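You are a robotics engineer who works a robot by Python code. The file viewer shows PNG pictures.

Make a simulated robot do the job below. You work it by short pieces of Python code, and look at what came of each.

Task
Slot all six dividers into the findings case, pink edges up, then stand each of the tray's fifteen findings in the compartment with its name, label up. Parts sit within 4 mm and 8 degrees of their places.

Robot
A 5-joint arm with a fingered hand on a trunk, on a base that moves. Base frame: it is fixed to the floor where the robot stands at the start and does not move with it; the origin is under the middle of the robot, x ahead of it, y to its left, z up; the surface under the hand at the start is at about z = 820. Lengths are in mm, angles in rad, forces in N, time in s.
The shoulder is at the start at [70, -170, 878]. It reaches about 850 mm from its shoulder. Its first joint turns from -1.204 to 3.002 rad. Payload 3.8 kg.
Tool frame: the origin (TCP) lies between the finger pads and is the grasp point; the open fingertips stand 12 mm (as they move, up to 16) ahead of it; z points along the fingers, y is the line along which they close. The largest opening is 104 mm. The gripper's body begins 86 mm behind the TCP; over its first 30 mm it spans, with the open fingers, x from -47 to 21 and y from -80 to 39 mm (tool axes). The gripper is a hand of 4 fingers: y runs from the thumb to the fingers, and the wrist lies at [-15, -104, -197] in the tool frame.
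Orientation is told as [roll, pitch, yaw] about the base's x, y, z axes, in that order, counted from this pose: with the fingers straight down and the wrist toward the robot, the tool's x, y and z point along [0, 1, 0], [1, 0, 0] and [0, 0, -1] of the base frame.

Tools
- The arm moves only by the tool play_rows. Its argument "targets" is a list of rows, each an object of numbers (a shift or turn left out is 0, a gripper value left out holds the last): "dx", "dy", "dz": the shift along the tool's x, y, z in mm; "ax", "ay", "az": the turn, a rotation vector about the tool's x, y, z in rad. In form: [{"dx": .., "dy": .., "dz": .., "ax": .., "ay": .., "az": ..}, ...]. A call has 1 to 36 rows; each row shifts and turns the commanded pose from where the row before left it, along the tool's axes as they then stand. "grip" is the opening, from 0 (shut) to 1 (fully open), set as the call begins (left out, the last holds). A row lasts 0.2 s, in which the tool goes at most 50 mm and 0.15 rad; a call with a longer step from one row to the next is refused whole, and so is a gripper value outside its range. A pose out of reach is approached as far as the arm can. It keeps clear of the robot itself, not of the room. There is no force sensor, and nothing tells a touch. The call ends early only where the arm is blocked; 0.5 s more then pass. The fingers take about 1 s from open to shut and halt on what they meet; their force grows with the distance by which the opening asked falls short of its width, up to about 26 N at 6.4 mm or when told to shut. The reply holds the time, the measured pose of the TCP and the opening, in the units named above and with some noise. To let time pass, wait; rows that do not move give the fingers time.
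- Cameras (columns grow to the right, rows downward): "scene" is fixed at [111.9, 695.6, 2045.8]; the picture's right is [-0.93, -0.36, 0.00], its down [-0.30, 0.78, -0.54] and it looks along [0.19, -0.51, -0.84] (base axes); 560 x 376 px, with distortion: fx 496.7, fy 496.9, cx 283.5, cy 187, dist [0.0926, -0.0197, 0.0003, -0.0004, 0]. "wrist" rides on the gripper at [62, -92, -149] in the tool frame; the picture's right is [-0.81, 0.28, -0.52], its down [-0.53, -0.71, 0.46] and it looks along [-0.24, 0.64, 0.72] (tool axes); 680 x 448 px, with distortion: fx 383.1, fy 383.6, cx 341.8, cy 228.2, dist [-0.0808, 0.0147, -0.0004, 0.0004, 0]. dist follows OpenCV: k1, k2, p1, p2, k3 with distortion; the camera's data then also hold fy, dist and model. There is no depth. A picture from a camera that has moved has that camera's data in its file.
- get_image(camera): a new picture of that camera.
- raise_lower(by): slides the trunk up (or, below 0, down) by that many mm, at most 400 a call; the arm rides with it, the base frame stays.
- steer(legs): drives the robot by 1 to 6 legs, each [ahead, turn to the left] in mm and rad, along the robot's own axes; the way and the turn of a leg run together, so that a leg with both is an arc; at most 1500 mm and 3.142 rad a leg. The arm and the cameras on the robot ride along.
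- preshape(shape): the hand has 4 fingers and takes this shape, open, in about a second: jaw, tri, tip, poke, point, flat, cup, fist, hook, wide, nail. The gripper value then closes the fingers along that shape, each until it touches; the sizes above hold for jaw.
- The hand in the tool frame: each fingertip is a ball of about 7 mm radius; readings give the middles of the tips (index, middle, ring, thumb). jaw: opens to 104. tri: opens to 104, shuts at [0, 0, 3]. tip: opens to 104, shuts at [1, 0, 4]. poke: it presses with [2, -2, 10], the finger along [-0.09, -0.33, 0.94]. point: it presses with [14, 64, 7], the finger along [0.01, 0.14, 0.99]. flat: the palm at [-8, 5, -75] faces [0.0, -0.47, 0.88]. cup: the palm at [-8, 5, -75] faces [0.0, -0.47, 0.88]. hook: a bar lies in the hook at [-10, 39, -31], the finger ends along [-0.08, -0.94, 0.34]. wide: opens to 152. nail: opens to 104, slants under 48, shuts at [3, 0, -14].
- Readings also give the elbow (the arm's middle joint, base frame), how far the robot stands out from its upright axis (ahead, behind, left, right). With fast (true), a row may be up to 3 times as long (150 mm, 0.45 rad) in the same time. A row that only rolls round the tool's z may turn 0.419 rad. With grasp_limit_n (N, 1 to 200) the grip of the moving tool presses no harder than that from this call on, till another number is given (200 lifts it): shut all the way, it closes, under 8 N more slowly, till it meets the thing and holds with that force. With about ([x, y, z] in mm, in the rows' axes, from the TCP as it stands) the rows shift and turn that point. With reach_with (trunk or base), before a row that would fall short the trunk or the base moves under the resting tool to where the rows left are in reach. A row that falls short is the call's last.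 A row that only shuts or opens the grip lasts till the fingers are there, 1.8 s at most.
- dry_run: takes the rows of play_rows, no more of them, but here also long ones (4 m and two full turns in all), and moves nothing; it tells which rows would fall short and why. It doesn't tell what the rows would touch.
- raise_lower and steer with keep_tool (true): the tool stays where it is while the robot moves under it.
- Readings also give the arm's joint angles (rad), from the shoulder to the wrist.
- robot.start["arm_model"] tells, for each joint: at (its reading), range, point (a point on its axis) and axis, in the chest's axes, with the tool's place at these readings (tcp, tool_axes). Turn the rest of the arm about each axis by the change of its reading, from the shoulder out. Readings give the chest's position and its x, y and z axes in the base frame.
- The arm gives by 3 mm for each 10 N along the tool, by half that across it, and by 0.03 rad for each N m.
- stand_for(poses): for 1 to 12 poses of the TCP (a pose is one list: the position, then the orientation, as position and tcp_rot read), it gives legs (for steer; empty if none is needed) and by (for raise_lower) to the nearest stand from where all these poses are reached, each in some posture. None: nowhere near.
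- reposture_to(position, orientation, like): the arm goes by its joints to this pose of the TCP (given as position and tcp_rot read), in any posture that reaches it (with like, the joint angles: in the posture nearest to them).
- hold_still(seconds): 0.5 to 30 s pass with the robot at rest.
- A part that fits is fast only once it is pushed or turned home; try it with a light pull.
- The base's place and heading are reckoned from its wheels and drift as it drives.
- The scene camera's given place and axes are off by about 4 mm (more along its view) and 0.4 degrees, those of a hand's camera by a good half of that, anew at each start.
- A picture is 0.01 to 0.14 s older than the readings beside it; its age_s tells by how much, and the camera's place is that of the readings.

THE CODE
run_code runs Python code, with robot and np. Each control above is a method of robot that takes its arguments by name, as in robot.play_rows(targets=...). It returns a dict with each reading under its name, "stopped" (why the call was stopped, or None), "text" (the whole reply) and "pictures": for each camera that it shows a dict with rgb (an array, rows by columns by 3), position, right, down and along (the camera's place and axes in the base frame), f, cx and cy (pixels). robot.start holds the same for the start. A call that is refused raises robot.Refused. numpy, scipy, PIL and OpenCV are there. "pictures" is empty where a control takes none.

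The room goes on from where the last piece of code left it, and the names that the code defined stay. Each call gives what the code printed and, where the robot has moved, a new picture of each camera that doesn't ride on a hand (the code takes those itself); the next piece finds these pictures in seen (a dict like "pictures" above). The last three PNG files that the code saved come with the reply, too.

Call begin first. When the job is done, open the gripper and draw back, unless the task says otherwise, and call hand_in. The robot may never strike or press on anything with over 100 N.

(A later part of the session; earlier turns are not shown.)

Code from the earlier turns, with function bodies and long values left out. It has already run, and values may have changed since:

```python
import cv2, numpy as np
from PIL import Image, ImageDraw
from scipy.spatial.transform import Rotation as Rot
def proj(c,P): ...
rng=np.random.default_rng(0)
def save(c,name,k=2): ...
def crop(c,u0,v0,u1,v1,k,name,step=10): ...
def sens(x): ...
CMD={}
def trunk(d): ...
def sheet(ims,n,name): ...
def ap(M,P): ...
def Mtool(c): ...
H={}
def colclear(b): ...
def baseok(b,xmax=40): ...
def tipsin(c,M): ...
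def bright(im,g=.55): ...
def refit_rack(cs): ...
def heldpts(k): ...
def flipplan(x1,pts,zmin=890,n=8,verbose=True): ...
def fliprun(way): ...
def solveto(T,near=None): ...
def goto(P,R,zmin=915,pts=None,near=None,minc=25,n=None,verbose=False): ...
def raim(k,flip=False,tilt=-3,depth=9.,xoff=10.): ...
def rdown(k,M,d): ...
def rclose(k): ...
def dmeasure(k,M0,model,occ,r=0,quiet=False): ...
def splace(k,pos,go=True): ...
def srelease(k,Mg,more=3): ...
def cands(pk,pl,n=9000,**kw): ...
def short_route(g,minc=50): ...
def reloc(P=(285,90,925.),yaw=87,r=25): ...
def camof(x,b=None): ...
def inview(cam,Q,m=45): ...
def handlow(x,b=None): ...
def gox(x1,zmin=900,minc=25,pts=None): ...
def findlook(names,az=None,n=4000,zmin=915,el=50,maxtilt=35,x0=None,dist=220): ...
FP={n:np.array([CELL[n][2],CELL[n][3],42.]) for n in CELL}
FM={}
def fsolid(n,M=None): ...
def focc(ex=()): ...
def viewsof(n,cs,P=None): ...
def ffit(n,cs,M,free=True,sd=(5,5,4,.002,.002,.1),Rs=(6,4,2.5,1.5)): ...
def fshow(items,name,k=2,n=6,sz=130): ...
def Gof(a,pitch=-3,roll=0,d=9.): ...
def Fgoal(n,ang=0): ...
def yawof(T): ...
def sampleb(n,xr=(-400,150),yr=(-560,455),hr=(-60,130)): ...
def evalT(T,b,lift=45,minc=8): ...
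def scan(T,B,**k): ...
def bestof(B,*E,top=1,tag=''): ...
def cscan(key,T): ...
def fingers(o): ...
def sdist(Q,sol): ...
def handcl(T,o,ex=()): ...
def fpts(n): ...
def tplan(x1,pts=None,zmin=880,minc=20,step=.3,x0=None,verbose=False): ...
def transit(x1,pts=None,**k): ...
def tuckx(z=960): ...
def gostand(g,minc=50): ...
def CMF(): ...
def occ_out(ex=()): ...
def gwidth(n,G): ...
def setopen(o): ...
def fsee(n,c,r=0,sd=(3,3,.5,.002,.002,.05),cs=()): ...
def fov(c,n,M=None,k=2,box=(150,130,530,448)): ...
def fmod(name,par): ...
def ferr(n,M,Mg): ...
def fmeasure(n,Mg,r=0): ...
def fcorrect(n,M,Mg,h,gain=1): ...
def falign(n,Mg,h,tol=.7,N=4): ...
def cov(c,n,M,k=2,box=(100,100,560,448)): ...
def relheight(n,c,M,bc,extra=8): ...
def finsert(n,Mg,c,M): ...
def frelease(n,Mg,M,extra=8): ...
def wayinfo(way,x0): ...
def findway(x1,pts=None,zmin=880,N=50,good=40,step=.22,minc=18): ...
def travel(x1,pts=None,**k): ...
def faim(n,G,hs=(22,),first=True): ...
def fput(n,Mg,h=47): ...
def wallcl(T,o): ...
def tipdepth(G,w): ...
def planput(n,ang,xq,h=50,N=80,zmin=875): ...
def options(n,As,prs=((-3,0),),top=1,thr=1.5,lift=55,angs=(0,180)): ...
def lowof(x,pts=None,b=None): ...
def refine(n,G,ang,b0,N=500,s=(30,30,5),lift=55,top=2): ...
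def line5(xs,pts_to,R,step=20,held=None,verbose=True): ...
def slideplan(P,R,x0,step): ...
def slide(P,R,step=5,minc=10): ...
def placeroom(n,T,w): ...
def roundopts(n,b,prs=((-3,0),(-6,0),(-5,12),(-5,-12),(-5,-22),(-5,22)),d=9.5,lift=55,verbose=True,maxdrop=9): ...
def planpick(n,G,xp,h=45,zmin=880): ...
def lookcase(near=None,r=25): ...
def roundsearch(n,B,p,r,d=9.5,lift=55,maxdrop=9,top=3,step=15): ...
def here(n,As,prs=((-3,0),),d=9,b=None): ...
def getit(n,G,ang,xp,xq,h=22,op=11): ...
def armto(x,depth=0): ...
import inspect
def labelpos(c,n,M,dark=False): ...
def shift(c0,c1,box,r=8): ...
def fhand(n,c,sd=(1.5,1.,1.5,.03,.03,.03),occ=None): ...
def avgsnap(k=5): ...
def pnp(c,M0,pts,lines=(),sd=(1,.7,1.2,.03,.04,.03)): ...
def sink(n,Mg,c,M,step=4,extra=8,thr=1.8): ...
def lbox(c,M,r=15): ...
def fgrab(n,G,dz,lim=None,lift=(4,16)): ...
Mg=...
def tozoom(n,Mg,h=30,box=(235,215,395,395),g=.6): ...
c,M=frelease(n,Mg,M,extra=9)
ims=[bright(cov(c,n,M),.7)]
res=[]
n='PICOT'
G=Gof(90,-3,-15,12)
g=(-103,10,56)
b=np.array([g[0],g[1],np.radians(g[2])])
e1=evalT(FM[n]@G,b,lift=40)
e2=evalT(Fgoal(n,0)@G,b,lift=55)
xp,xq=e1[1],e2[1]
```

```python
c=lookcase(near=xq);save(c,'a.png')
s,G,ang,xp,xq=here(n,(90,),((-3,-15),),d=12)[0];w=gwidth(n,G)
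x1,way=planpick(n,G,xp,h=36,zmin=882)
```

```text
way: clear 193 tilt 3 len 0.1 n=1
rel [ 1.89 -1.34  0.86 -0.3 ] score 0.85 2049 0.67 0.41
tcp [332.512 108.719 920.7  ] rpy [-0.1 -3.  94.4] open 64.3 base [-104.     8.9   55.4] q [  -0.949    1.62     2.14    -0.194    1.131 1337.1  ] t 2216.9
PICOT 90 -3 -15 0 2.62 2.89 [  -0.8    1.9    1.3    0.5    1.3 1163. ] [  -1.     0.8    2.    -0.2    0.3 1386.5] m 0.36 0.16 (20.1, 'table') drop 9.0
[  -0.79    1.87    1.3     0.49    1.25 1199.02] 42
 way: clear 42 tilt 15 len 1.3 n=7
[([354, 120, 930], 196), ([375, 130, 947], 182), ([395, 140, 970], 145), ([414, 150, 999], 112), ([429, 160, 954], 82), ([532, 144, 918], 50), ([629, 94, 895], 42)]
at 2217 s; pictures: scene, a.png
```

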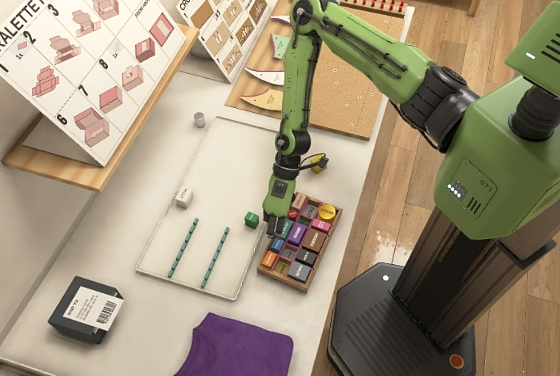

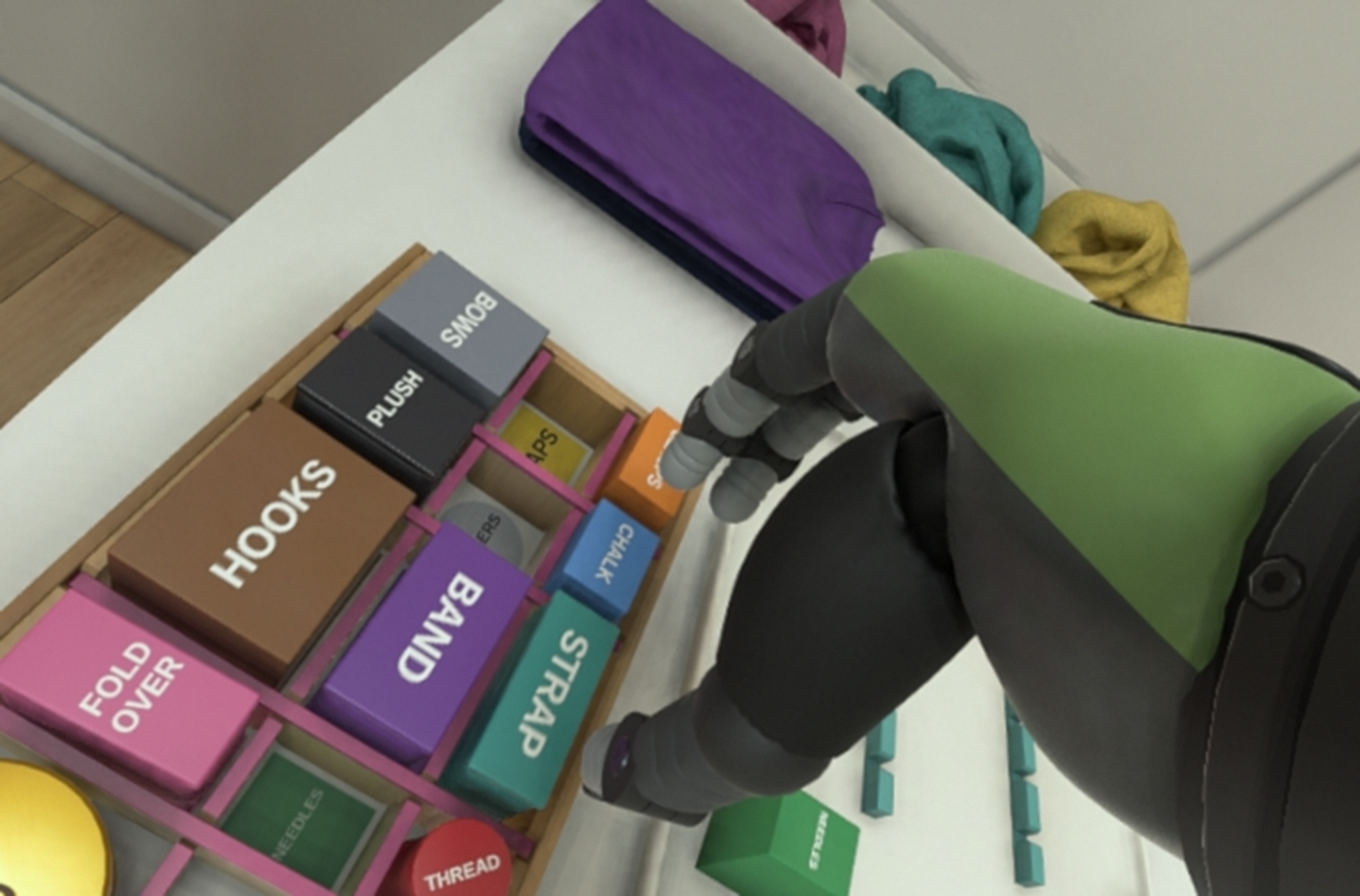

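```python
setopen(w+12);fliprun(way);trunk(x1[5]-CMD['zc']);c,dz,ims=faim(n,G,hs=(25,));print(dz,handcl(FM[n]@G,w+12,[n]));sheet(ims,2,'w.png')
```

```text
open 58.3 gap 59.4 [[8.6, 36.5, 4.2], [-8.9, 35.8, 3.8], [-0.1, -37.9, 2.9]]
 see PICOT [ 0.3 -0.3 -0.5 -0.3] 0.67 141 [0.188 0.205 0.005]
 see PICOT [ 0.3  0.5 -0.2 -0.6] 0.57 126 [0.198 0.221 0.006]
 aim [  0.3  -0.1 -24.7] [[-8.9, 36.6, 11.6], [7.9, 35.9, 16.4], [0.1, -37.8, 11.5]]
24.69844070910449 (19.4, 'table')
at 2232 s; pictures: scene, w.png
```

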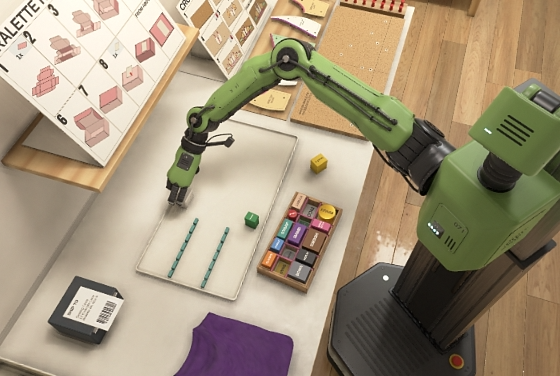

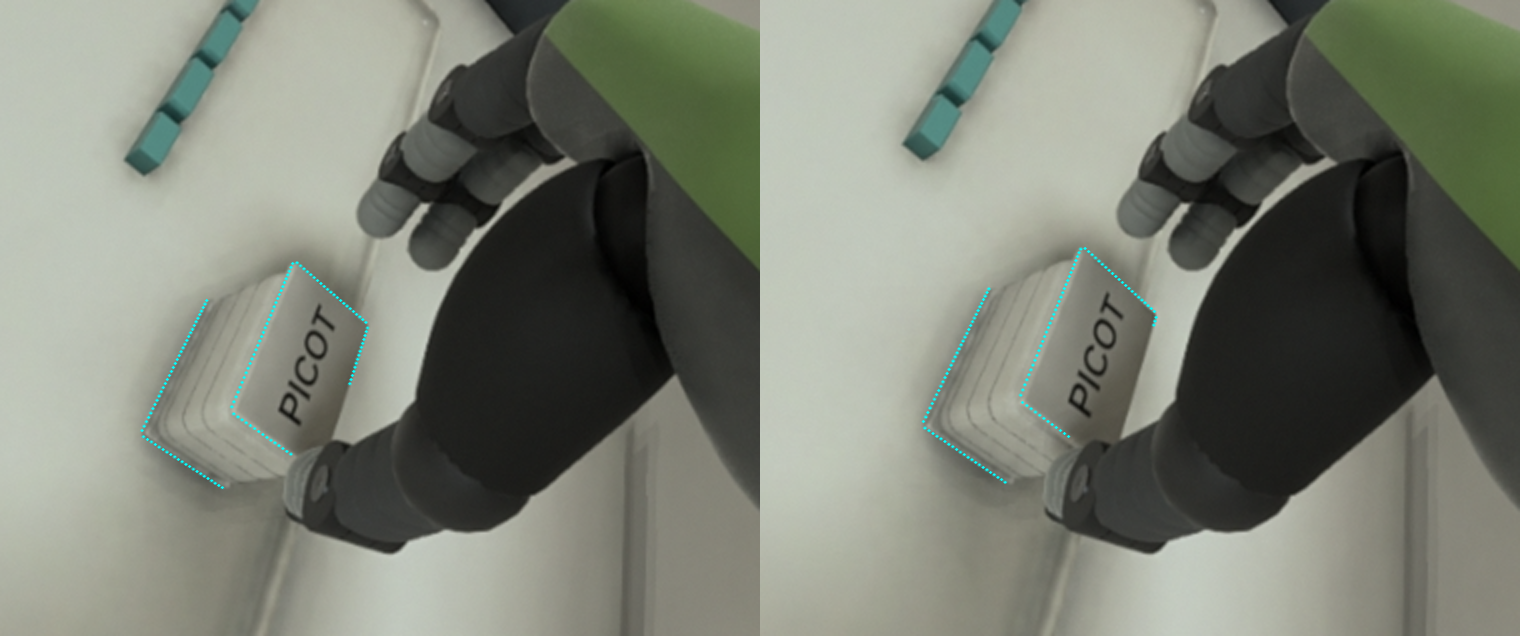

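```python
ok,ims=fgrab(n,G,dz+.5,lift=(4,10));print(ok);
def corners(n,box=(235,210,395,380),k=6,g=.8):
    ca=avgsnap(4);M=Mtool(ca)@H['Mt'];w_,l_,h_=FP[n]
    V=np.array([[w_/2,-l_/2,0],[w_/2,l_/2,0],[w_/2,-l_/2,-h_],[w_/2,l_/2,-h_],[-w_/2,l_/2,0],[-w_/2,-l_/2,0]]);
    V=V*[-1,1,1] if proj(ca,ap(M,V[0]))[0,0]>proj(ca,ap(M,V[5]))[0,0] else V
    uv=proj(ca,ap(M,V));print(V,uv.round(1))
    im=bright(crop(ca,*box,k,None),g).copy()
    for u,v in uv: cv2.circle(im,(int((u-box[0]+.5)*k),int((v-box[1]+.5)*k)),2,(255,0,0),-1)
    Image.fromarray(im).save('a.png');return ca,V
ca,V=corners(n);sheet(ims,2,'w.png')
```

```text
in hand [ 0.8 -0.2  0.5] [ 0.3 -0.  -0.8] 79 0.62 open 58.3 tips [[-9.4, 36.6, -13.7], [7.4, 35.9, -8.8], [-0.4, -37.7, -13.7]] 
  in hand [1.6 0.1 1.1] [ 0.3  1.3 -0.7] 71 0.92 open 41.8 tips [[-10.0, 29.2, -14.7], [6.6, 28.4, -9.9], [-1.3, -28.8, -14.5]] 
  in hand [ 1.8 -0.   1. ] [ 0.2  0.5 -0.4] 70 0.99 open 41.8 tips [[-10.2, 29.4, -14.4], [6.5, 28.5, -9.8], [-1.8, -28.7, -14.4]] (array([0., 0.]), 0.998)
  in hand [ 1.9 -0.2  1.1] [0.1 0.8 0.1] 73 0.96 open 42.1 tips [[-10.0, 29.7, -14.5], [6.6, 28.6, -9.8], [-0.6, -28.6, -13.8]] (array([0.5, 0. ]), 0.996)
True
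[[-15.65 -23.65   0.  ]
 [-15.65  23.65   0.  ]
 [-15.65 -23.65 -40.7 ]
 [-15.65  23.65 -40.7 ]
 [ 15.65  23.65   0.  ]
 [ 15.65 -23.65   0.  ]] [[321.9 321.6]
 [348.  238.7]
 [261.6 336.5]
 [293.2 261.3]
 [385.2 275.8]
 [368.  358.4]]
at 2242 s; pictures: scene, a.png, w.png
```

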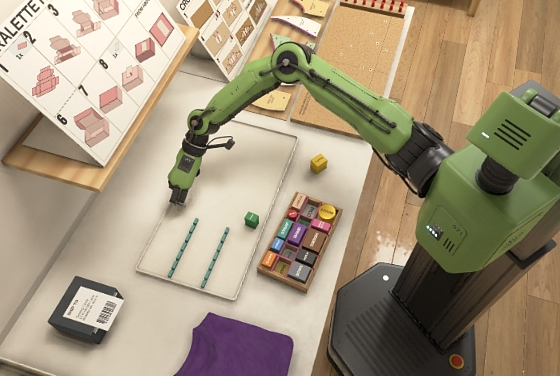

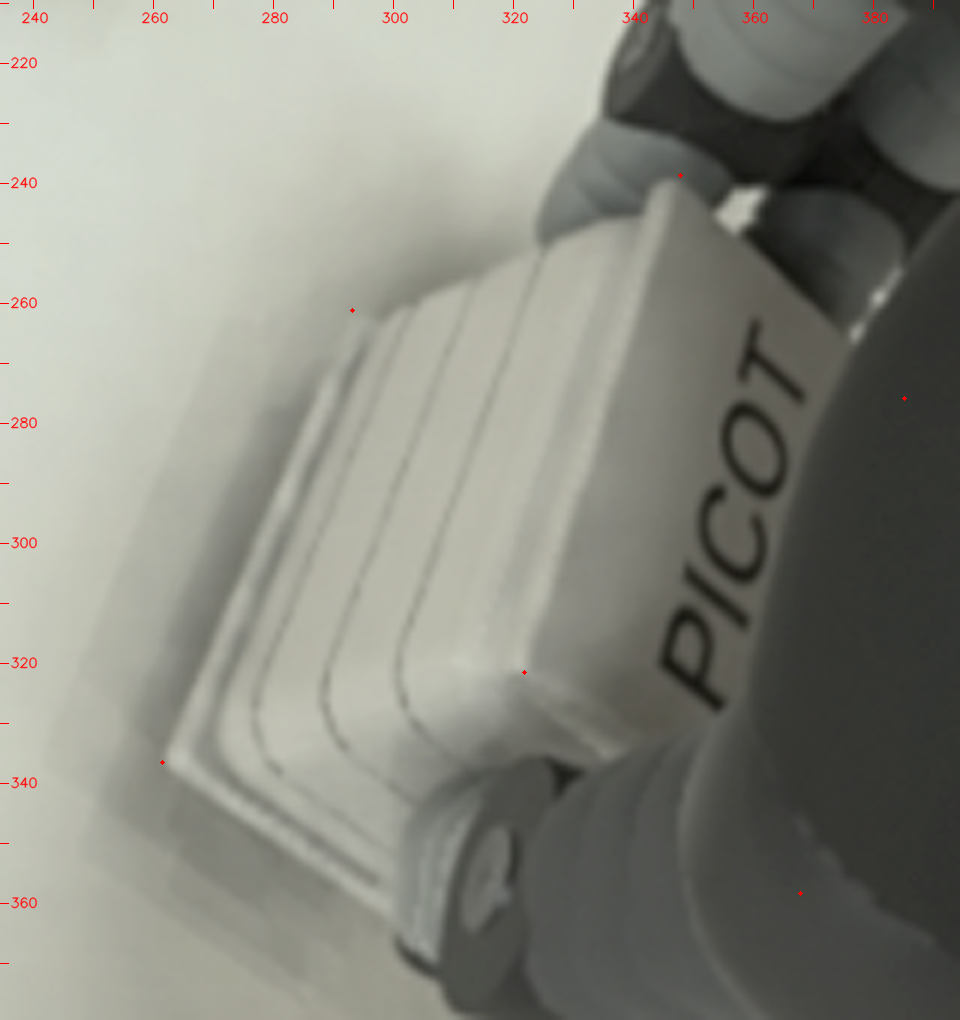

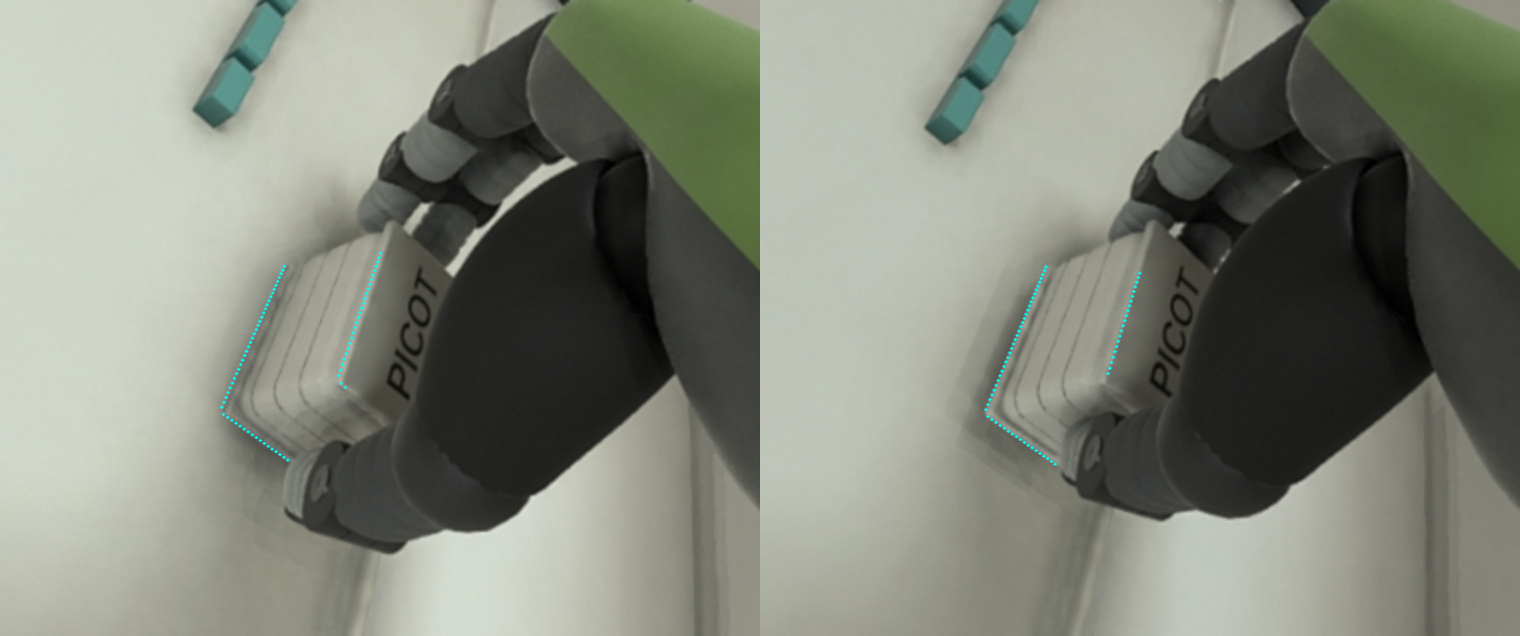

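```python
pts=[(V[0],(322,321.7)),(V[1],(346.7,239.2)),(V[2],(262,336.7)),(V[3],(293.7,262))]
lines=[(V[1],V[4],(376.2,267)),(V[2],V[2]*[-1,1,1],(299.8,362.5))]
M=pnp(ca,Mtool(ca)@np.linalg.inv(G),pts,lines,sd=(1.2,1,.8,.03,.03,.03));Mt1=np.linalg.inv(Mtool(ca))@M;E=G@Mt1;print(E[:3,3].round(1),np.degrees(Rot.from_matrix(E[:3,:3]).as_rotvec()).round(1),tipsin(ca,M)[[0,1,3]])
H['anchor']=Mt1;H['Mt']=Mt1;H['ref']=(ca,(338,290,358,328))
Mg,x1,way=planput(n,ang,xq,h=52,zmin=876)
```

```text
[-0.5 -0.1  0.5 -0.4  0.2  0.3 -0.4 -0.1 -0.  -0.2]
[2.3 0.4 0.4] [0.  0.2 0.4] [[-10.4  29.2 -13.7]
 [  6.3  28.1  -9.2]
 [ -1.3 -29.2 -13.1]]
[  -0.98    0.82    2.02   -0.24    0.25 1440.01]
 way: clear 33 tilt 17 len 1.8 n=9
[([567, 148, 913], 57), ([496, 185, 917], 94), ([421, 203, 921], 132), ([421, 173, 935], 149), ([412, 140, 936], 174), ([395, 105, 935], 185), ([367, 70, 935], 186), ([329, 35, 934], 190), ([283, 3, 933], 196)]
at 2242 s; pictures: none, as the robot has not moved
```

```python
fliprun(way);trunk(x1[5]-CMD['zc']);c,M,bc,rv=fmeasure(n,Mg,r=5);ca,V=corners(n)
```

```text
in hand [2.3 0.3 0.4] [-0.   0.2  0.4] 70 0.6 open 42.3 tips [[-9.7, 27.2, -13.0], [6.7, 27.1, -7.9], [-2.1, -29.8, -13.3]] (array([-1.  ,  1.25]), 0.866)
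rel [ 0.7   0.37  0.87 -0.05] score 0.72 1417 0.63 0.44
  => bottom [-0.7 -0.2 51.6] rot [ 0.1  0.  -0.1] hand [ 0.12 -0.11 -0.22]
[[-15.65 -23.65   0.  ]
 [-15.65  23.65   0.  ]
 [-15.65 -23.65 -40.7 ]
 [-15.65  23.65 -40.7 ]
 [ 15.65  23.65   0.  ]
 [ 15.65 -23.65   0.  ]] [[321.5 321.8]
 [347.1 239. ]
 [262.2 337.2]
 [293.2 262.1]
 [384.8 275.6]
 [368.  357.9]]
at 2262 s; pictures: scene, a.png
```

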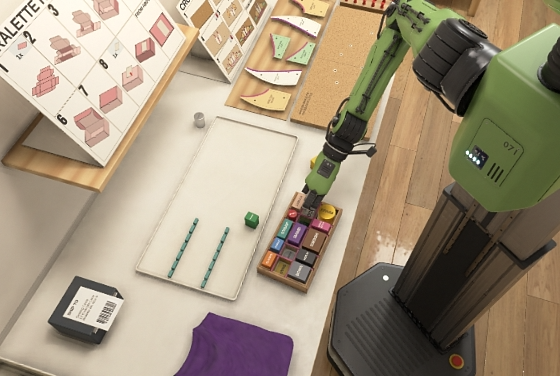

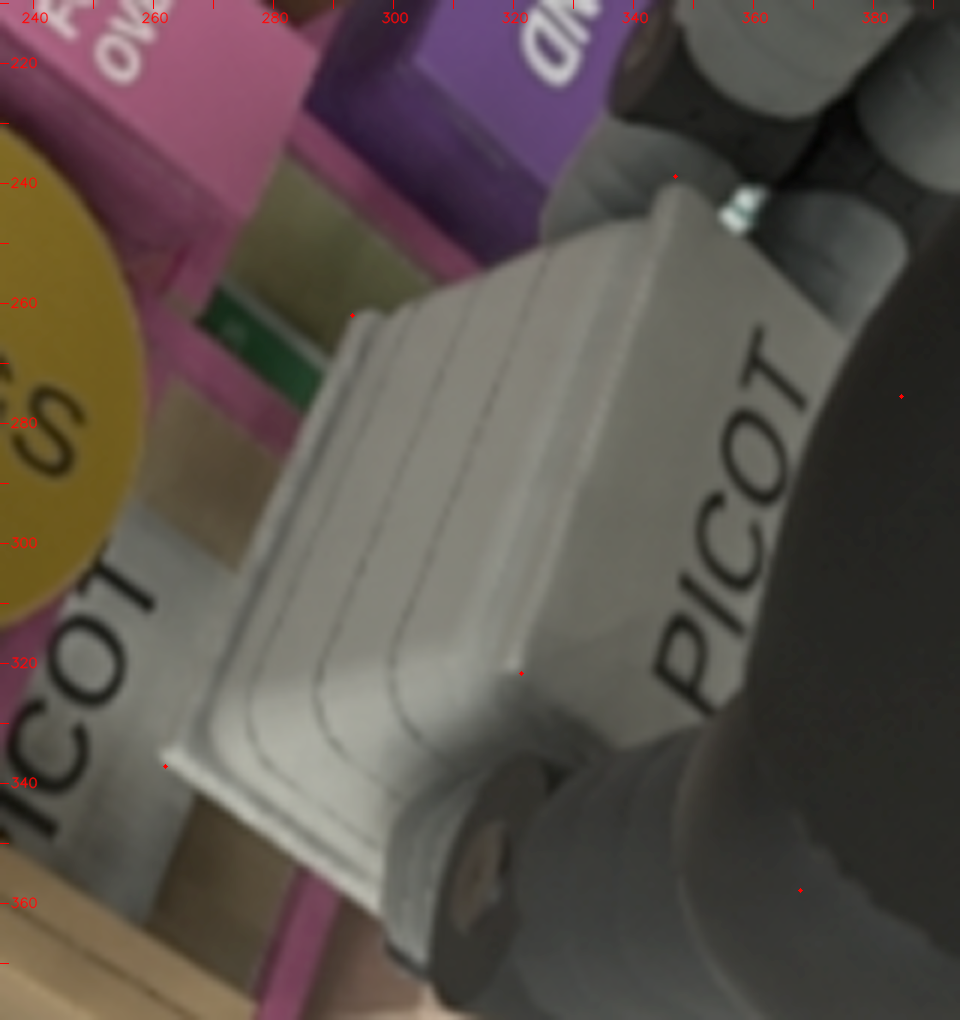

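```python
pts=[(V[0],(321,321.2)),(V[1],(347.5,239.8)),(V[2],(260.8,335.8)),(V[3],(293.7,261.7))]
lines=[(V[1],V[4],(375,265.8)),(V[2],V[2]*[-1,1,1],(298.2,363))]
M=pnp(ca,Mtool(ca)@Mt1,pts,lines,sd=(.8,.6,1,.03,.03,.04));Mt2=np.linalg.inv(Mtool(ca))@M;E=G@Mt2;print(E[:3,3].round(1),np.degrees(Rot.from_matrix(E[:3,:3]).as_rotvec()).round(1),tipsin(ca,M)[[0,1,3]])
H['anchor']=Mt2;H['Mt']=Mt2;H['ref']=(ca,(338,290,358,328))
c,M,ok=tozoom(n,Mg,h=30,box=(225,215,385,395),g=.75)
```

```text
[-0.2 -0.1  0.4 -0.5  0.3  0.2 -0.2  0.  -0.7  0.3]
[2.3 0.1 0.3] [ 0.2  0.7 -0.6] [[-10.   27.1 -13.1]
 [  6.4  27.4  -7.8]
 [ -1.5 -29.6 -13.1]]
  in hand [2.3 0.  0.4] [ 0.2  0.8 -0.5] 72 0.76 open 42.3 tips [[-10.0, 27.2, -13.1], [6.4, 27.4, -7.8], [-1.5, -29.6, -13.1]] (array([0., 0.]), 0.999)
rel [ 0.01 -0.15  0.93  0.01] score 0.75 1415 0.63 0.44
  => bottom [-1.  -0.3 51.4] rot [ 0.3  0.6 -1.1] hand [ 0.12 -0.11 -0.22]
  in hand [2.4 0.  0.4] [ 0.2  0.8 -0.5] 74 0.73 open 41.9 tips [[-11.3, 28.1, -14.3], [6.5, 28.3, -8.7], [-0.3, -29.3, -13.2]] (array([ 0.75, -0.5 ]), 0.971)
rel [ 0.08 -0.54  0.45 -0.07] score 0.00 1364 0.63 0.43
  => bottom [ 0.1  0.1 47.3] rot [0.3 0.6 0.2] hand [ 0.24 -0.11 -0.02]
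True
  in hand [2.4 0.1 0.4] [ 0.2  0.8 -0.5] 72 0.76 open 41.9 tips [[-11.3, 28.1, -14.3], [6.5, 28.3, -8.7], [-2.0, -28.8, -12.7]] (array([ 0.5, -0.5]), 0.978)
rel [-0.07  0.17  0.87  0.05] score 0.00 1239 0.68 0.43
  => bottom [ 0.2  0.1 29.4] rot [0.5 0.6 0.1] hand [ 0.19 -0.05 -0.13]
at 2267 s; pictures: scene, o.png
```

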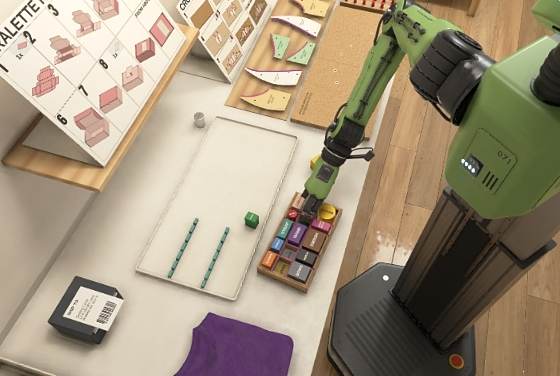

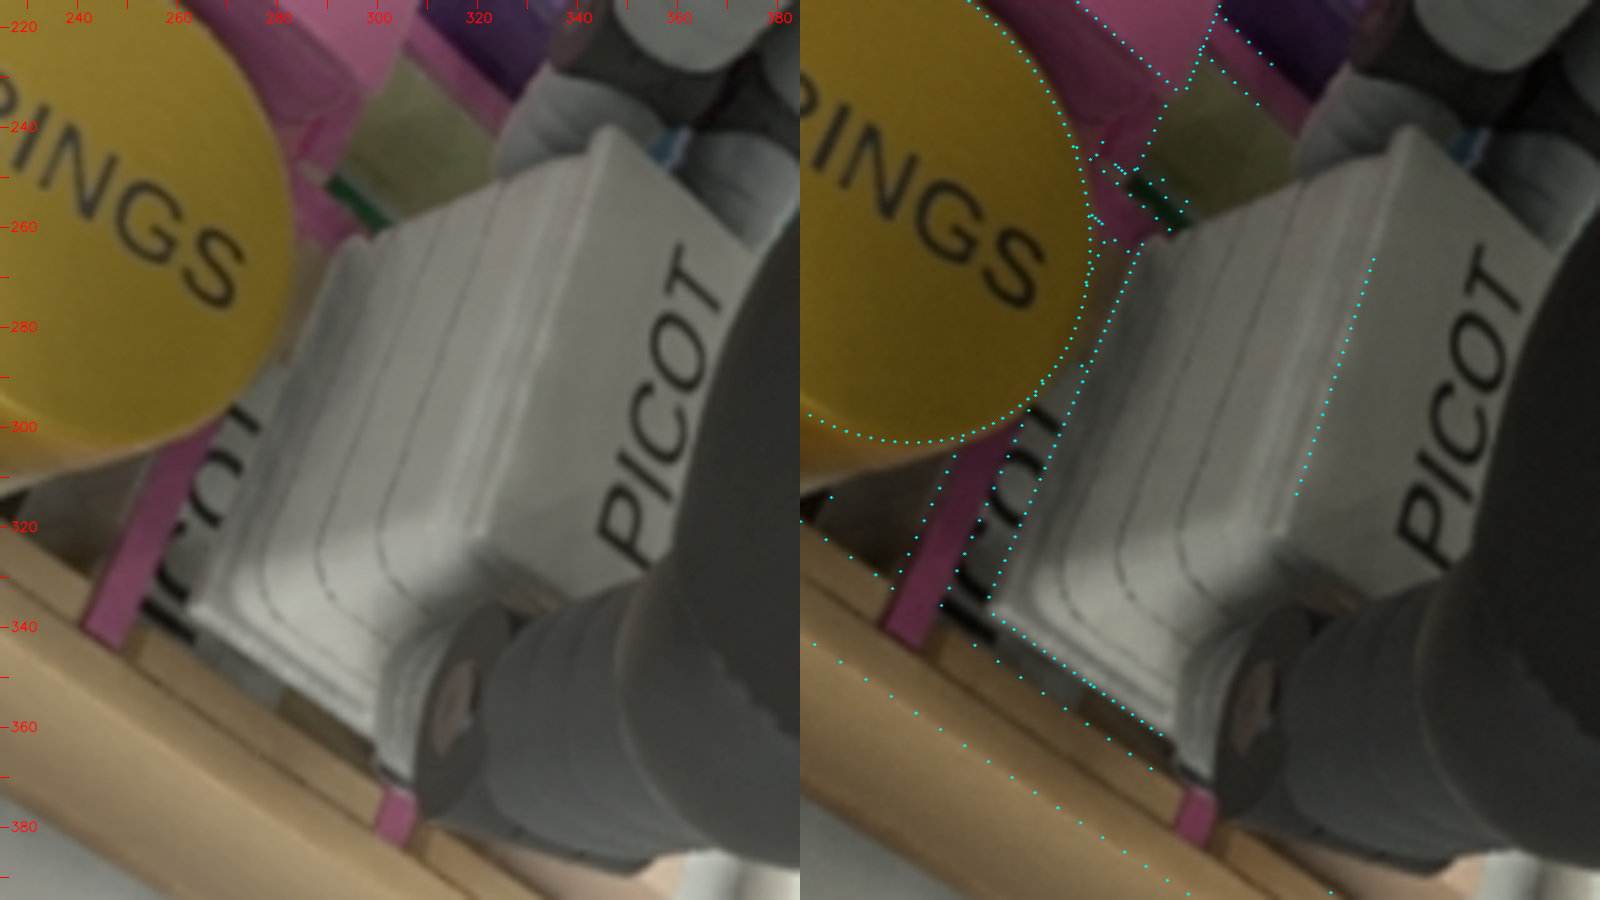

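```python
c,M,ok=sink(n,Mg,c,M,thr=2.2);print(ok);sheet([bright(cov(c,n,M),.7)],2,'o.png')
```

```text
release height 9.4
  in hand [2.2 0.1 0.3] [ 0.2  0.8 -0.6] 71 0.61 open 42.2 tips [[-11.2, 28.0, -14.2], [6.7, 28.2, -8.6], [-1.8, -29.3, -13.9]] (array([-1.  , -0.75]), 0.992)
rel [-0.25  0.27  0.67  0.05] score 0.00 1212 0.64 0.45
  => bottom [ 0.2  0.6 25.4] rot [0.4 0.6 0.1] hand [0.07 0.01 0.16]
  in hand [2.3 0.2 0.4] [ 0.2  0.8 -0.6] 69 0.39 open 42.1 tips [[-11.3, 28.0, -14.3], [6.6, 28.2, -8.7], [-2.6, -29.4, -14.0]] (array([ 0.25, -0.5 ]), 0.988)
rel [ 0.45 -0.11  1.63 -0.02] score 0.00 1189 0.67 0.44
  => bottom [ 0.3 -0.1 21.6] rot [0.5 0.6 0.1] hand [0.07 0.01 0.04]
  in hand [2.4 0.1 0.4] [ 0.2  0.8 -0.6] 18 0.83 open 42.1 tips [[-11.4, 28.1, -14.3], [6.5, 28.3, -8.7], [-2.7, -29.3, -14.0]] (array([ 0.25, -0.5 ]), 0.988)
rel [-0.42 -0.71  0.82 -0.11] score 0.00 1174 0.69 0.46
  => bottom [ 0.7 -0.  17.9] rot [0.6 0.4 0. ] hand [ 0.24 -0.11 -0.25]
  in hand [2.4 0.1 0.4] [ 0.2  0.8 -0.6] 18 0.33 open 42.1 tips [[-11.3, 28.1, -14.3], [6.5, 28.3, -8.7], [-2.7, -29.3, -14.0]] (array([ 0.25, -0.5 ]), 0.987)
rel [-0.94 -0.22  1.14  0.11] score 0.00 1129 0.69 0.43
  => bottom [0.9 0.6 9.5] rot [0.5 0.6 0.2] hand [0.13 0.01 0.1 ]
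True
at 2271 s; pictures: scene, o.png
```

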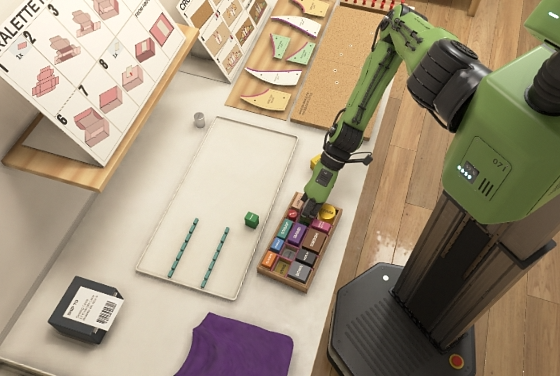

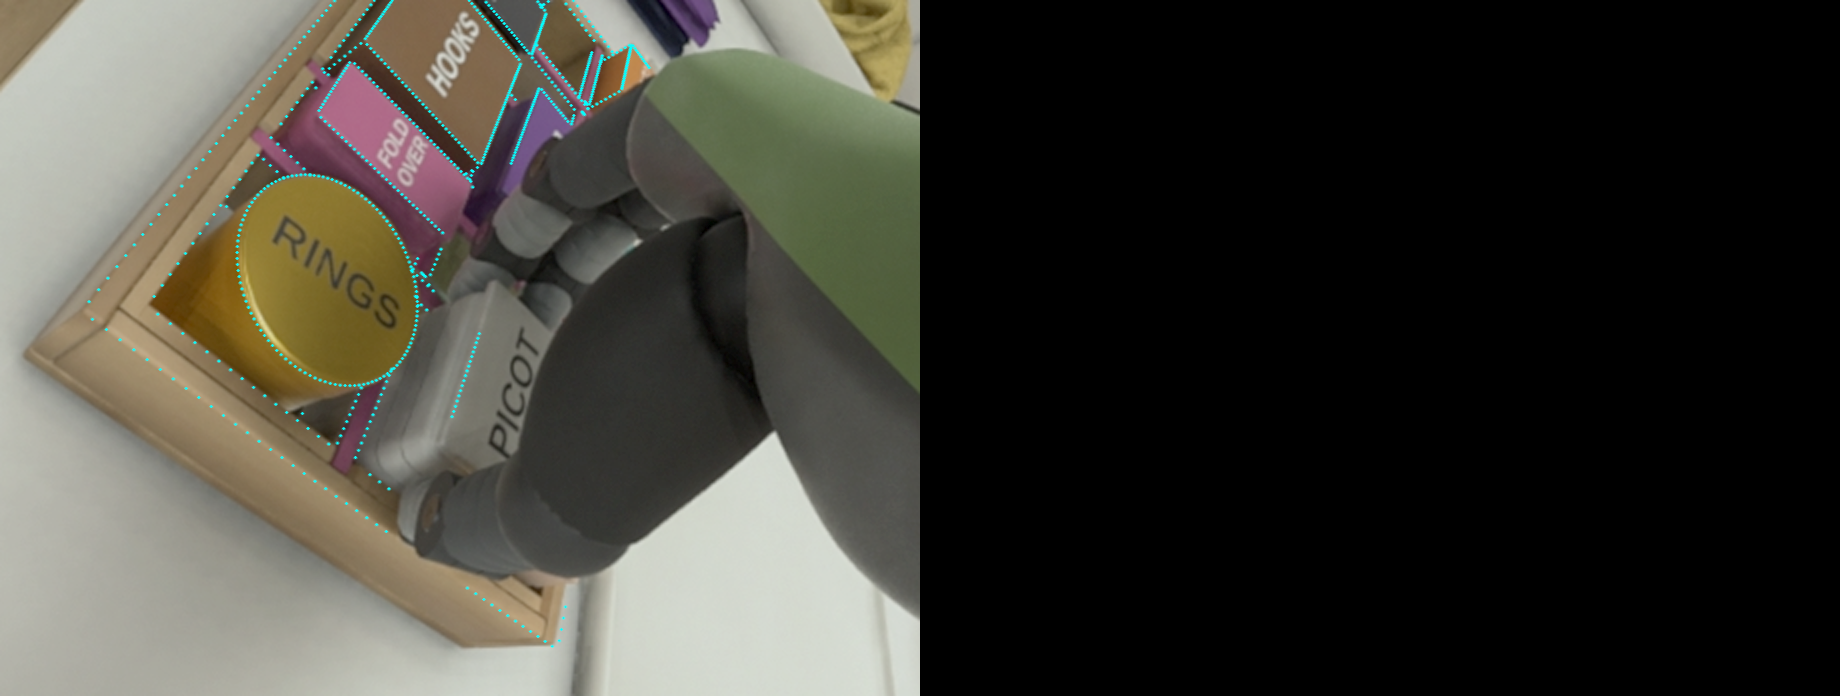

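```python
c,M=frelease(n,Mg,M,extra=9);H['anchor']=None;H['ref']=None;ims=[bright(cov(c,n,M),.7)];trunk(18);sheet(ims,2,'o.png')
n='SNAPS';o=here(n,(90,270),((-3,0),(-3,-10),(-3,10),(-8,0)),d=10)
G=Gof(90,-3,0,9.5);g,xp,xq=refine(n,G,0,(-197,126,49),N=400,s=(40,50,7))
```

```text
released 54.1 [ 33.6  34.3 -35.2]
rel [ 0.98  0.43  0.73 -0.04] score 0.00 1362 0.6 0.46
 sits [-0.4 -0.3 -0.5] [-1.2  0.2 -1.4] 0.94 90
SNAPS 3.18 n=306 [-180.  121.   51.] [  -0.94    0.96    1.01    0.66    0.86 1425.62] m0.22 c121 [0.6 4.8 3.7] | [  -0.92    1.7     2.05   -0.09    1.2  1270.7 ] m0.23 c129 [0.9 0.5 4. ]
SNAPS 3.18 n=306 [-192.  123.   50.] [  -0.94    1.01    1.03    0.66    0.89 1414.36] m0.21 c121 [0.6 4.6 3.7] | [  -0.91    1.74    2.02   -0.05    1.24 1262.39] m0.25 c129 [0.9 0.5 3.9]
at 2277 s; pictures: scene, o.png
```

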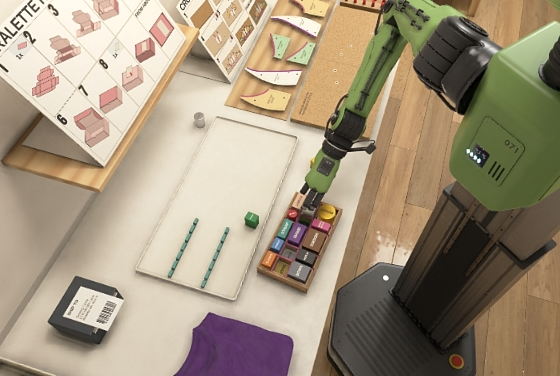

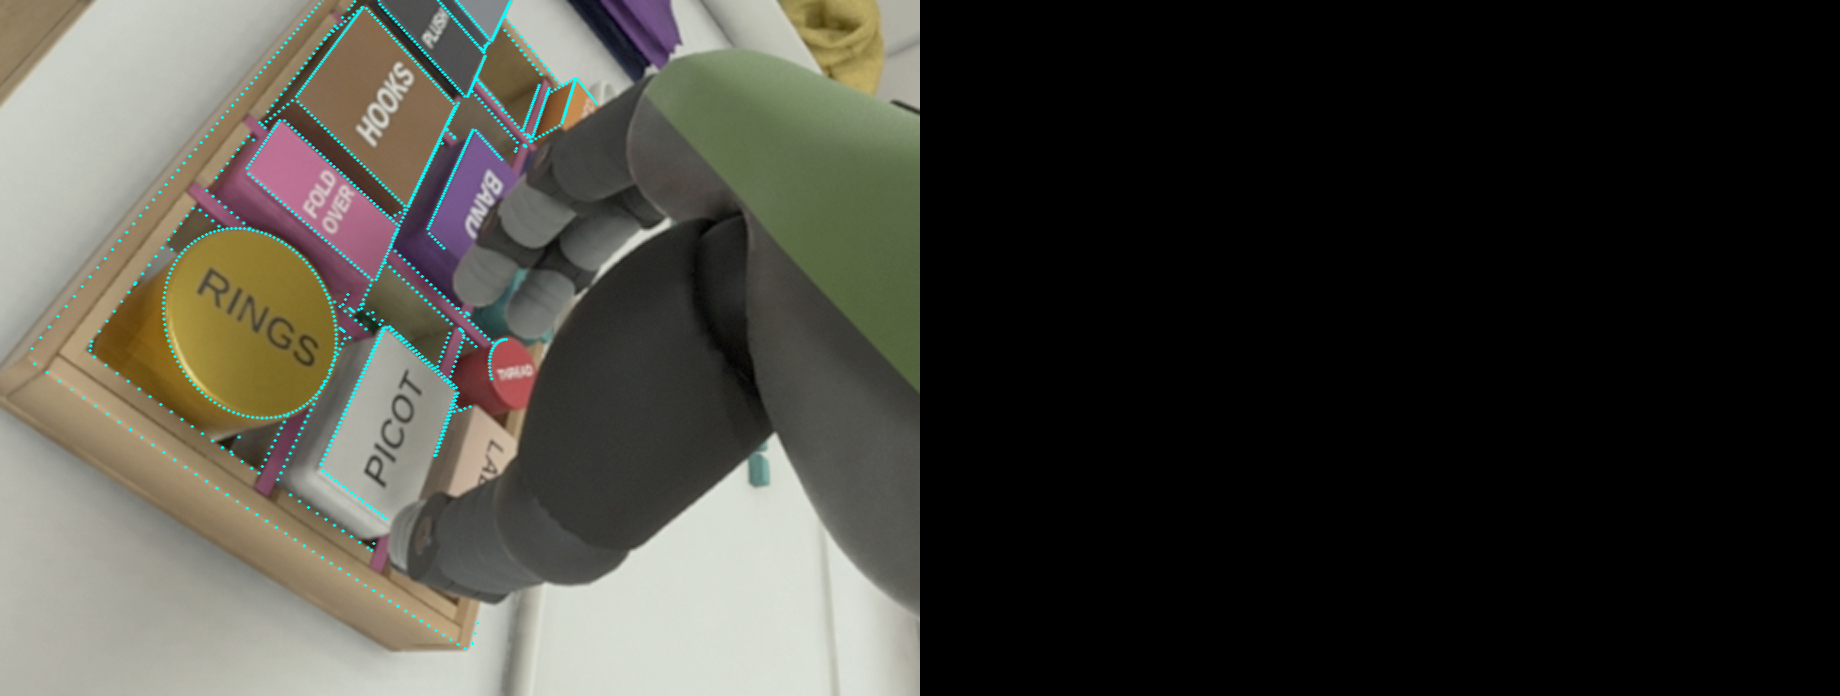

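```python
gostand((-190,123,50),50);c=lookcase(near=xq)
s,G,ang,xp,xq=here(n,(90,),((-3,0),),d=10)[0];w=gwidth(n,G)
x1,way=planpick(n,G,xp,zmin=882)
```

```text
[[0.0, 0.6], [216.63, 0.0], [0.0, -0.7], [-134.04, 0.0], [0.0, 0.0]] [ 55. 121.]
tcp [266.561 157.978 960.1  ] rpy [-0.2  0.1 89.2] open 54.2 base [-191.1  125.3   50. ] q [  -0.995    1.634    2.059   -0.136    1.122 1396.1  ] t 2290.8
 way: clear 189 tilt 3 len 0.4 n=2
rel [-1.6  -0.1   0.2   0.08] score 0.81 1963 0.65 0.45
tcp [331.78   76.448 920.3  ] rpy [ 0.2 -3.  63.9] open 54.2 base [-189.5  126.2   49.9] q [  -0.915    1.276    1.78    -0.089    1.141 1414.5  ] t 2295.1
SNAPS 90 -3 0 0 3.18 3.19 [  -0.9    1.     1.     0.7    0.9 1415.5] [  -0.9    1.7    2.    -0.     1.2 1266.5] m 0.21 0.24 (15.4, 'table') drop 7.0
[  -0.94    1.      1.01    0.67    0.88 1460.47] 165
 way: clear 153 tilt 3 len 0.8 n=4
[([346, 24, 895], 161), ([348, -36, 919], 186), ([337, -98, 905], 172), ([315, -160, 898], 164)]
at 2295 s; pictures: scene
```

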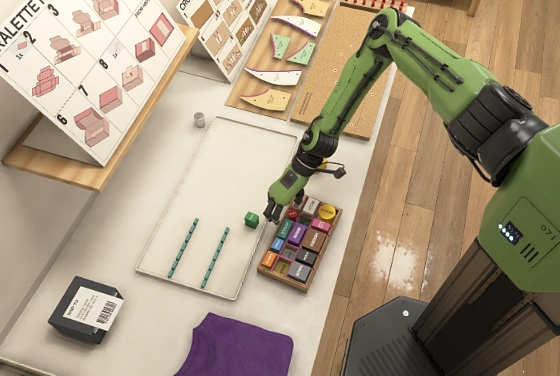

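```python
setopen(w+12);fliprun(way);trunk(x1[5]-CMD['zc']);c,dz,ims=faim(n,G,hs=(24,));print(dz,handcl(FM[n]@G,w+12,[n]));sheet(ims,2,'w.png')
```

```text
open 51.2 gap 52.7 [[9.0, 33.1, 3.5], [-8.6, 32.3, 4.2], [0.1, -34.6, 2.6]]
 see SNAPS [2.6 2.2 0.5 0.1] 0.9 157 [0.2   0.146 0.004]
 see SNAPS [-1.4 -0.3  0.5 -0.3] 0.88 142 [0.194 0.139 0.004]
 aim [ -1.   -0.7 -24.1] [[-8.6, 34.1, 16.0], [9.0, 33.4, 15.2], [0.6, -33.5, 13.1]]
 see SNAPS [ 0.4  0.   0.3 -0.1] 0.85 141 [0.195 0.142 0.004]
 aim [ -0.2   0.2 -23.3] [[-8.8, 32.9, 15.1], [8.8, 32.2, 14.4], [0.3, -34.7, 12.2]]
23.277997127331787 (16.7, 'table')
at 2307 s; pictures: scene, w.png
```

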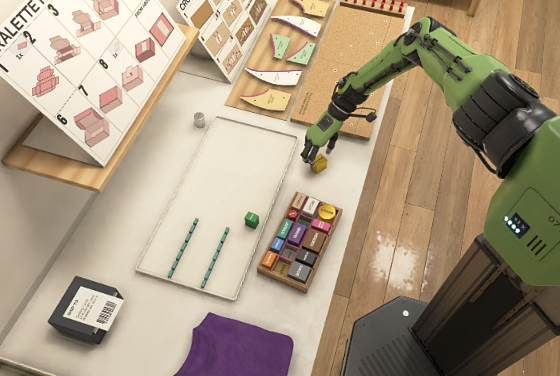

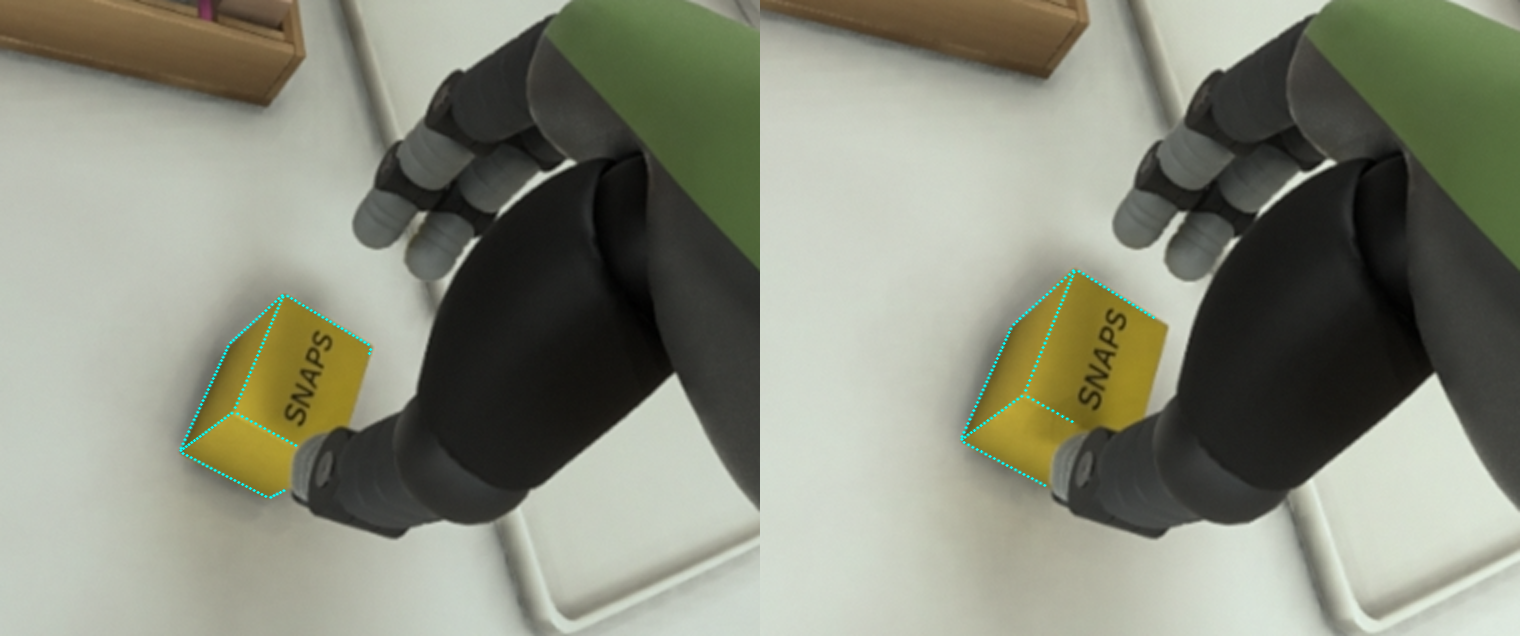

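```python
ok,ims=fgrab(n,G,dz+.3);print(ok);sheet(ims,2,'w.png')
if ok: Mg,x1,way=planput(n,ang,xq,h=52,zmin=878)
```

```text
in hand [-0.1  0.1 -0.1] [-0.3  0.  -0.5] 104 0.88 open 51.2 tips [[-9.2, 32.9, -8.0], [8.4, 32.3, -8.7], [0.3, -34.6, -11.0]] 
  in hand [ 0.1 -0.1 -0.2] [-1.   0.3 -0.8] 94 0.88 open 33.9 tips [[-8.7, 25.5, -8.9], [8.7, 25.4, -8.2], [-0.1, -25.7, -10.9]] 
  in hand [ 0.   0.  -0.4] [-1.1  0.1 -0.8] 94 0.88 open 33.9 tips [[-8.8, 25.4, -8.7], [8.6, 25.3, -8.0], [-0.2, -25.7, -10.9]] (array([0., 0.]), 0.997)
  in hand [ 0.6 -0.1 -0.3] [-1.1  0.8  0.2] 95 0.89 open 33.8 tips [[-8.9, 24.3, -8.0], [8.6, 25.3, -8.0], [0.7, -25.4, -11.5]] (array([0.75, 0.75]), 0.987)
True
[  -0.9     1.69    2.03   -0.06    1.18 1318.83]
 way: clear 153 tilt 6 len 1.0 n=5
[([358, -78, 951], 214), ([375, 4, 982], 244), ([368, 80, 1016], 247), ([340, 144, 971], 233), ([296, 193, 1003], 267)]
at 2317 s; pictures: scene, w.png
```

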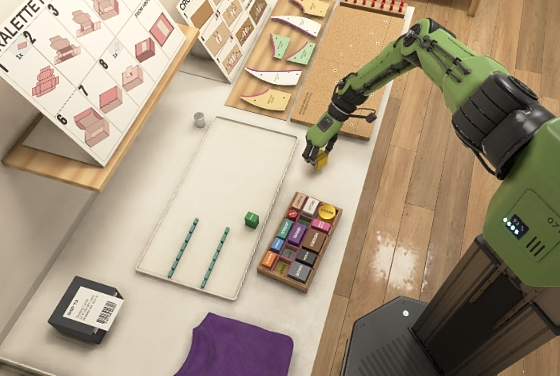

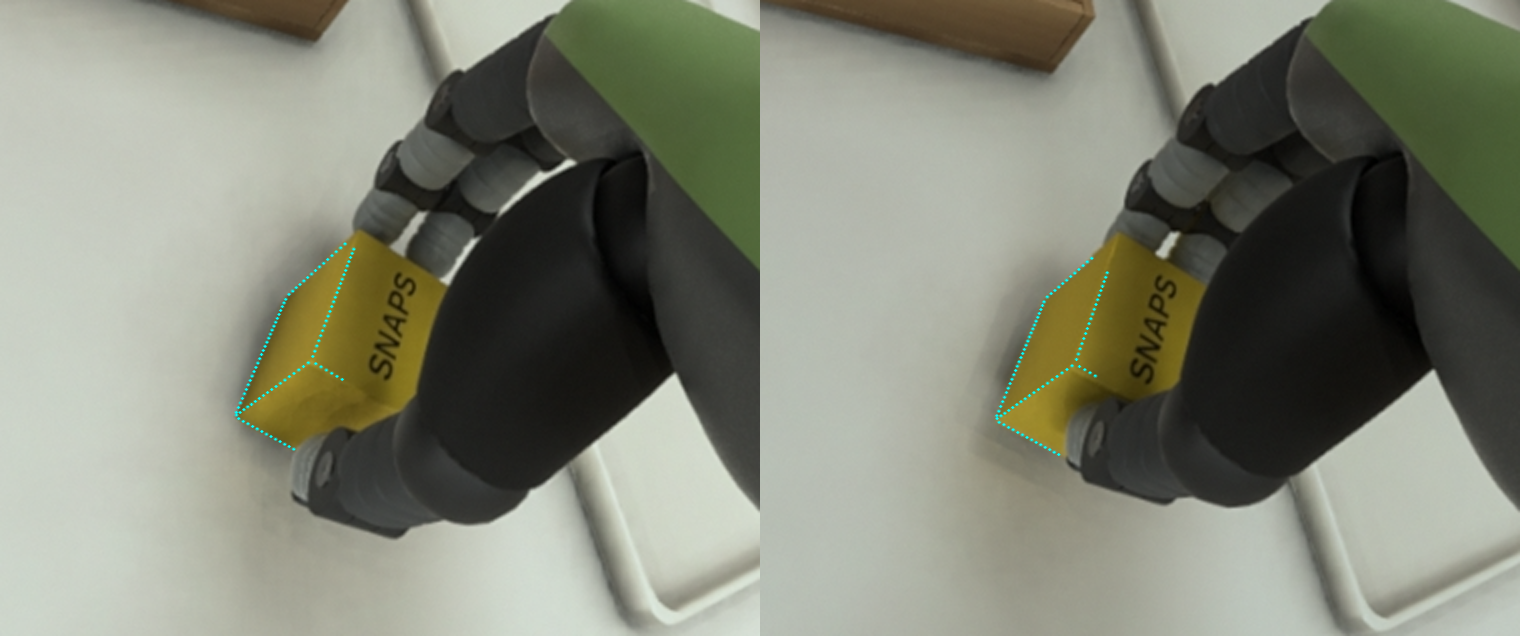

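```python
fliprun(way);trunk(x1[5]-CMD['zc']);c,M,ok=tozoom(n,Mg,h=30.5,box=(235,215,395,395),g=.75)
```

```text
in hand [ 0.4 -0.3 -1.9] [ 0.5  0.3 -0.2] 95 0.97 open 33.9 tips [[-8.9, 24.2, -7.0], [8.5, 25.3, -7.2], [-0.5, -25.9, -8.6]] (array([0., 0.]), 0.921)
rel [ 0.65  0.06  1.1  -0.04] score 0.70 769 0.65 0.35
  => bottom [ 0.   1.5 50. ] rot [ 1.7 -0.6 -0.4] hand [ 0.18  0.02 -0.06]
  in hand [ 0.6 -0.  -2.4] [ 0.6  0.3 -0.1] 96 1.0 open 33.9 tips [[-9.0, 24.0, -6.6], [8.4, 25.1, -6.7], [-0.7, -26.1, -8.0]] (array([0., 0.]), 0.919)
rel [-0.88 -0.5   1.12  0.07] score 0.00 777 0.68 0.38
  => bottom [ 0.  -0.7 46. ] rot [-0.1 -0.7 -0.4] hand [-0.04 -0.08 -0.12]
True
  in hand [ 0.3  0.  -2.6] [ 0.6  0.1 -1.3] 96 0.96 open 33.8 tips [[-9.6, 24.3, -6.6], [8.2, 25.2, -6.5], [-0.4, -25.6, -8.0]] (array([-0.5 , -0.25]), 0.909)
rel [0.19 0.91 1.18 0.05] score 0.00 753 0.66 0.45
  => bottom [-0.3 -0.9 30.7] rot [ 0.1 -0.6 -1.6] hand [-0.04 -0.08 -0.12]
at 2332 s; pictures: scene, o.png
```

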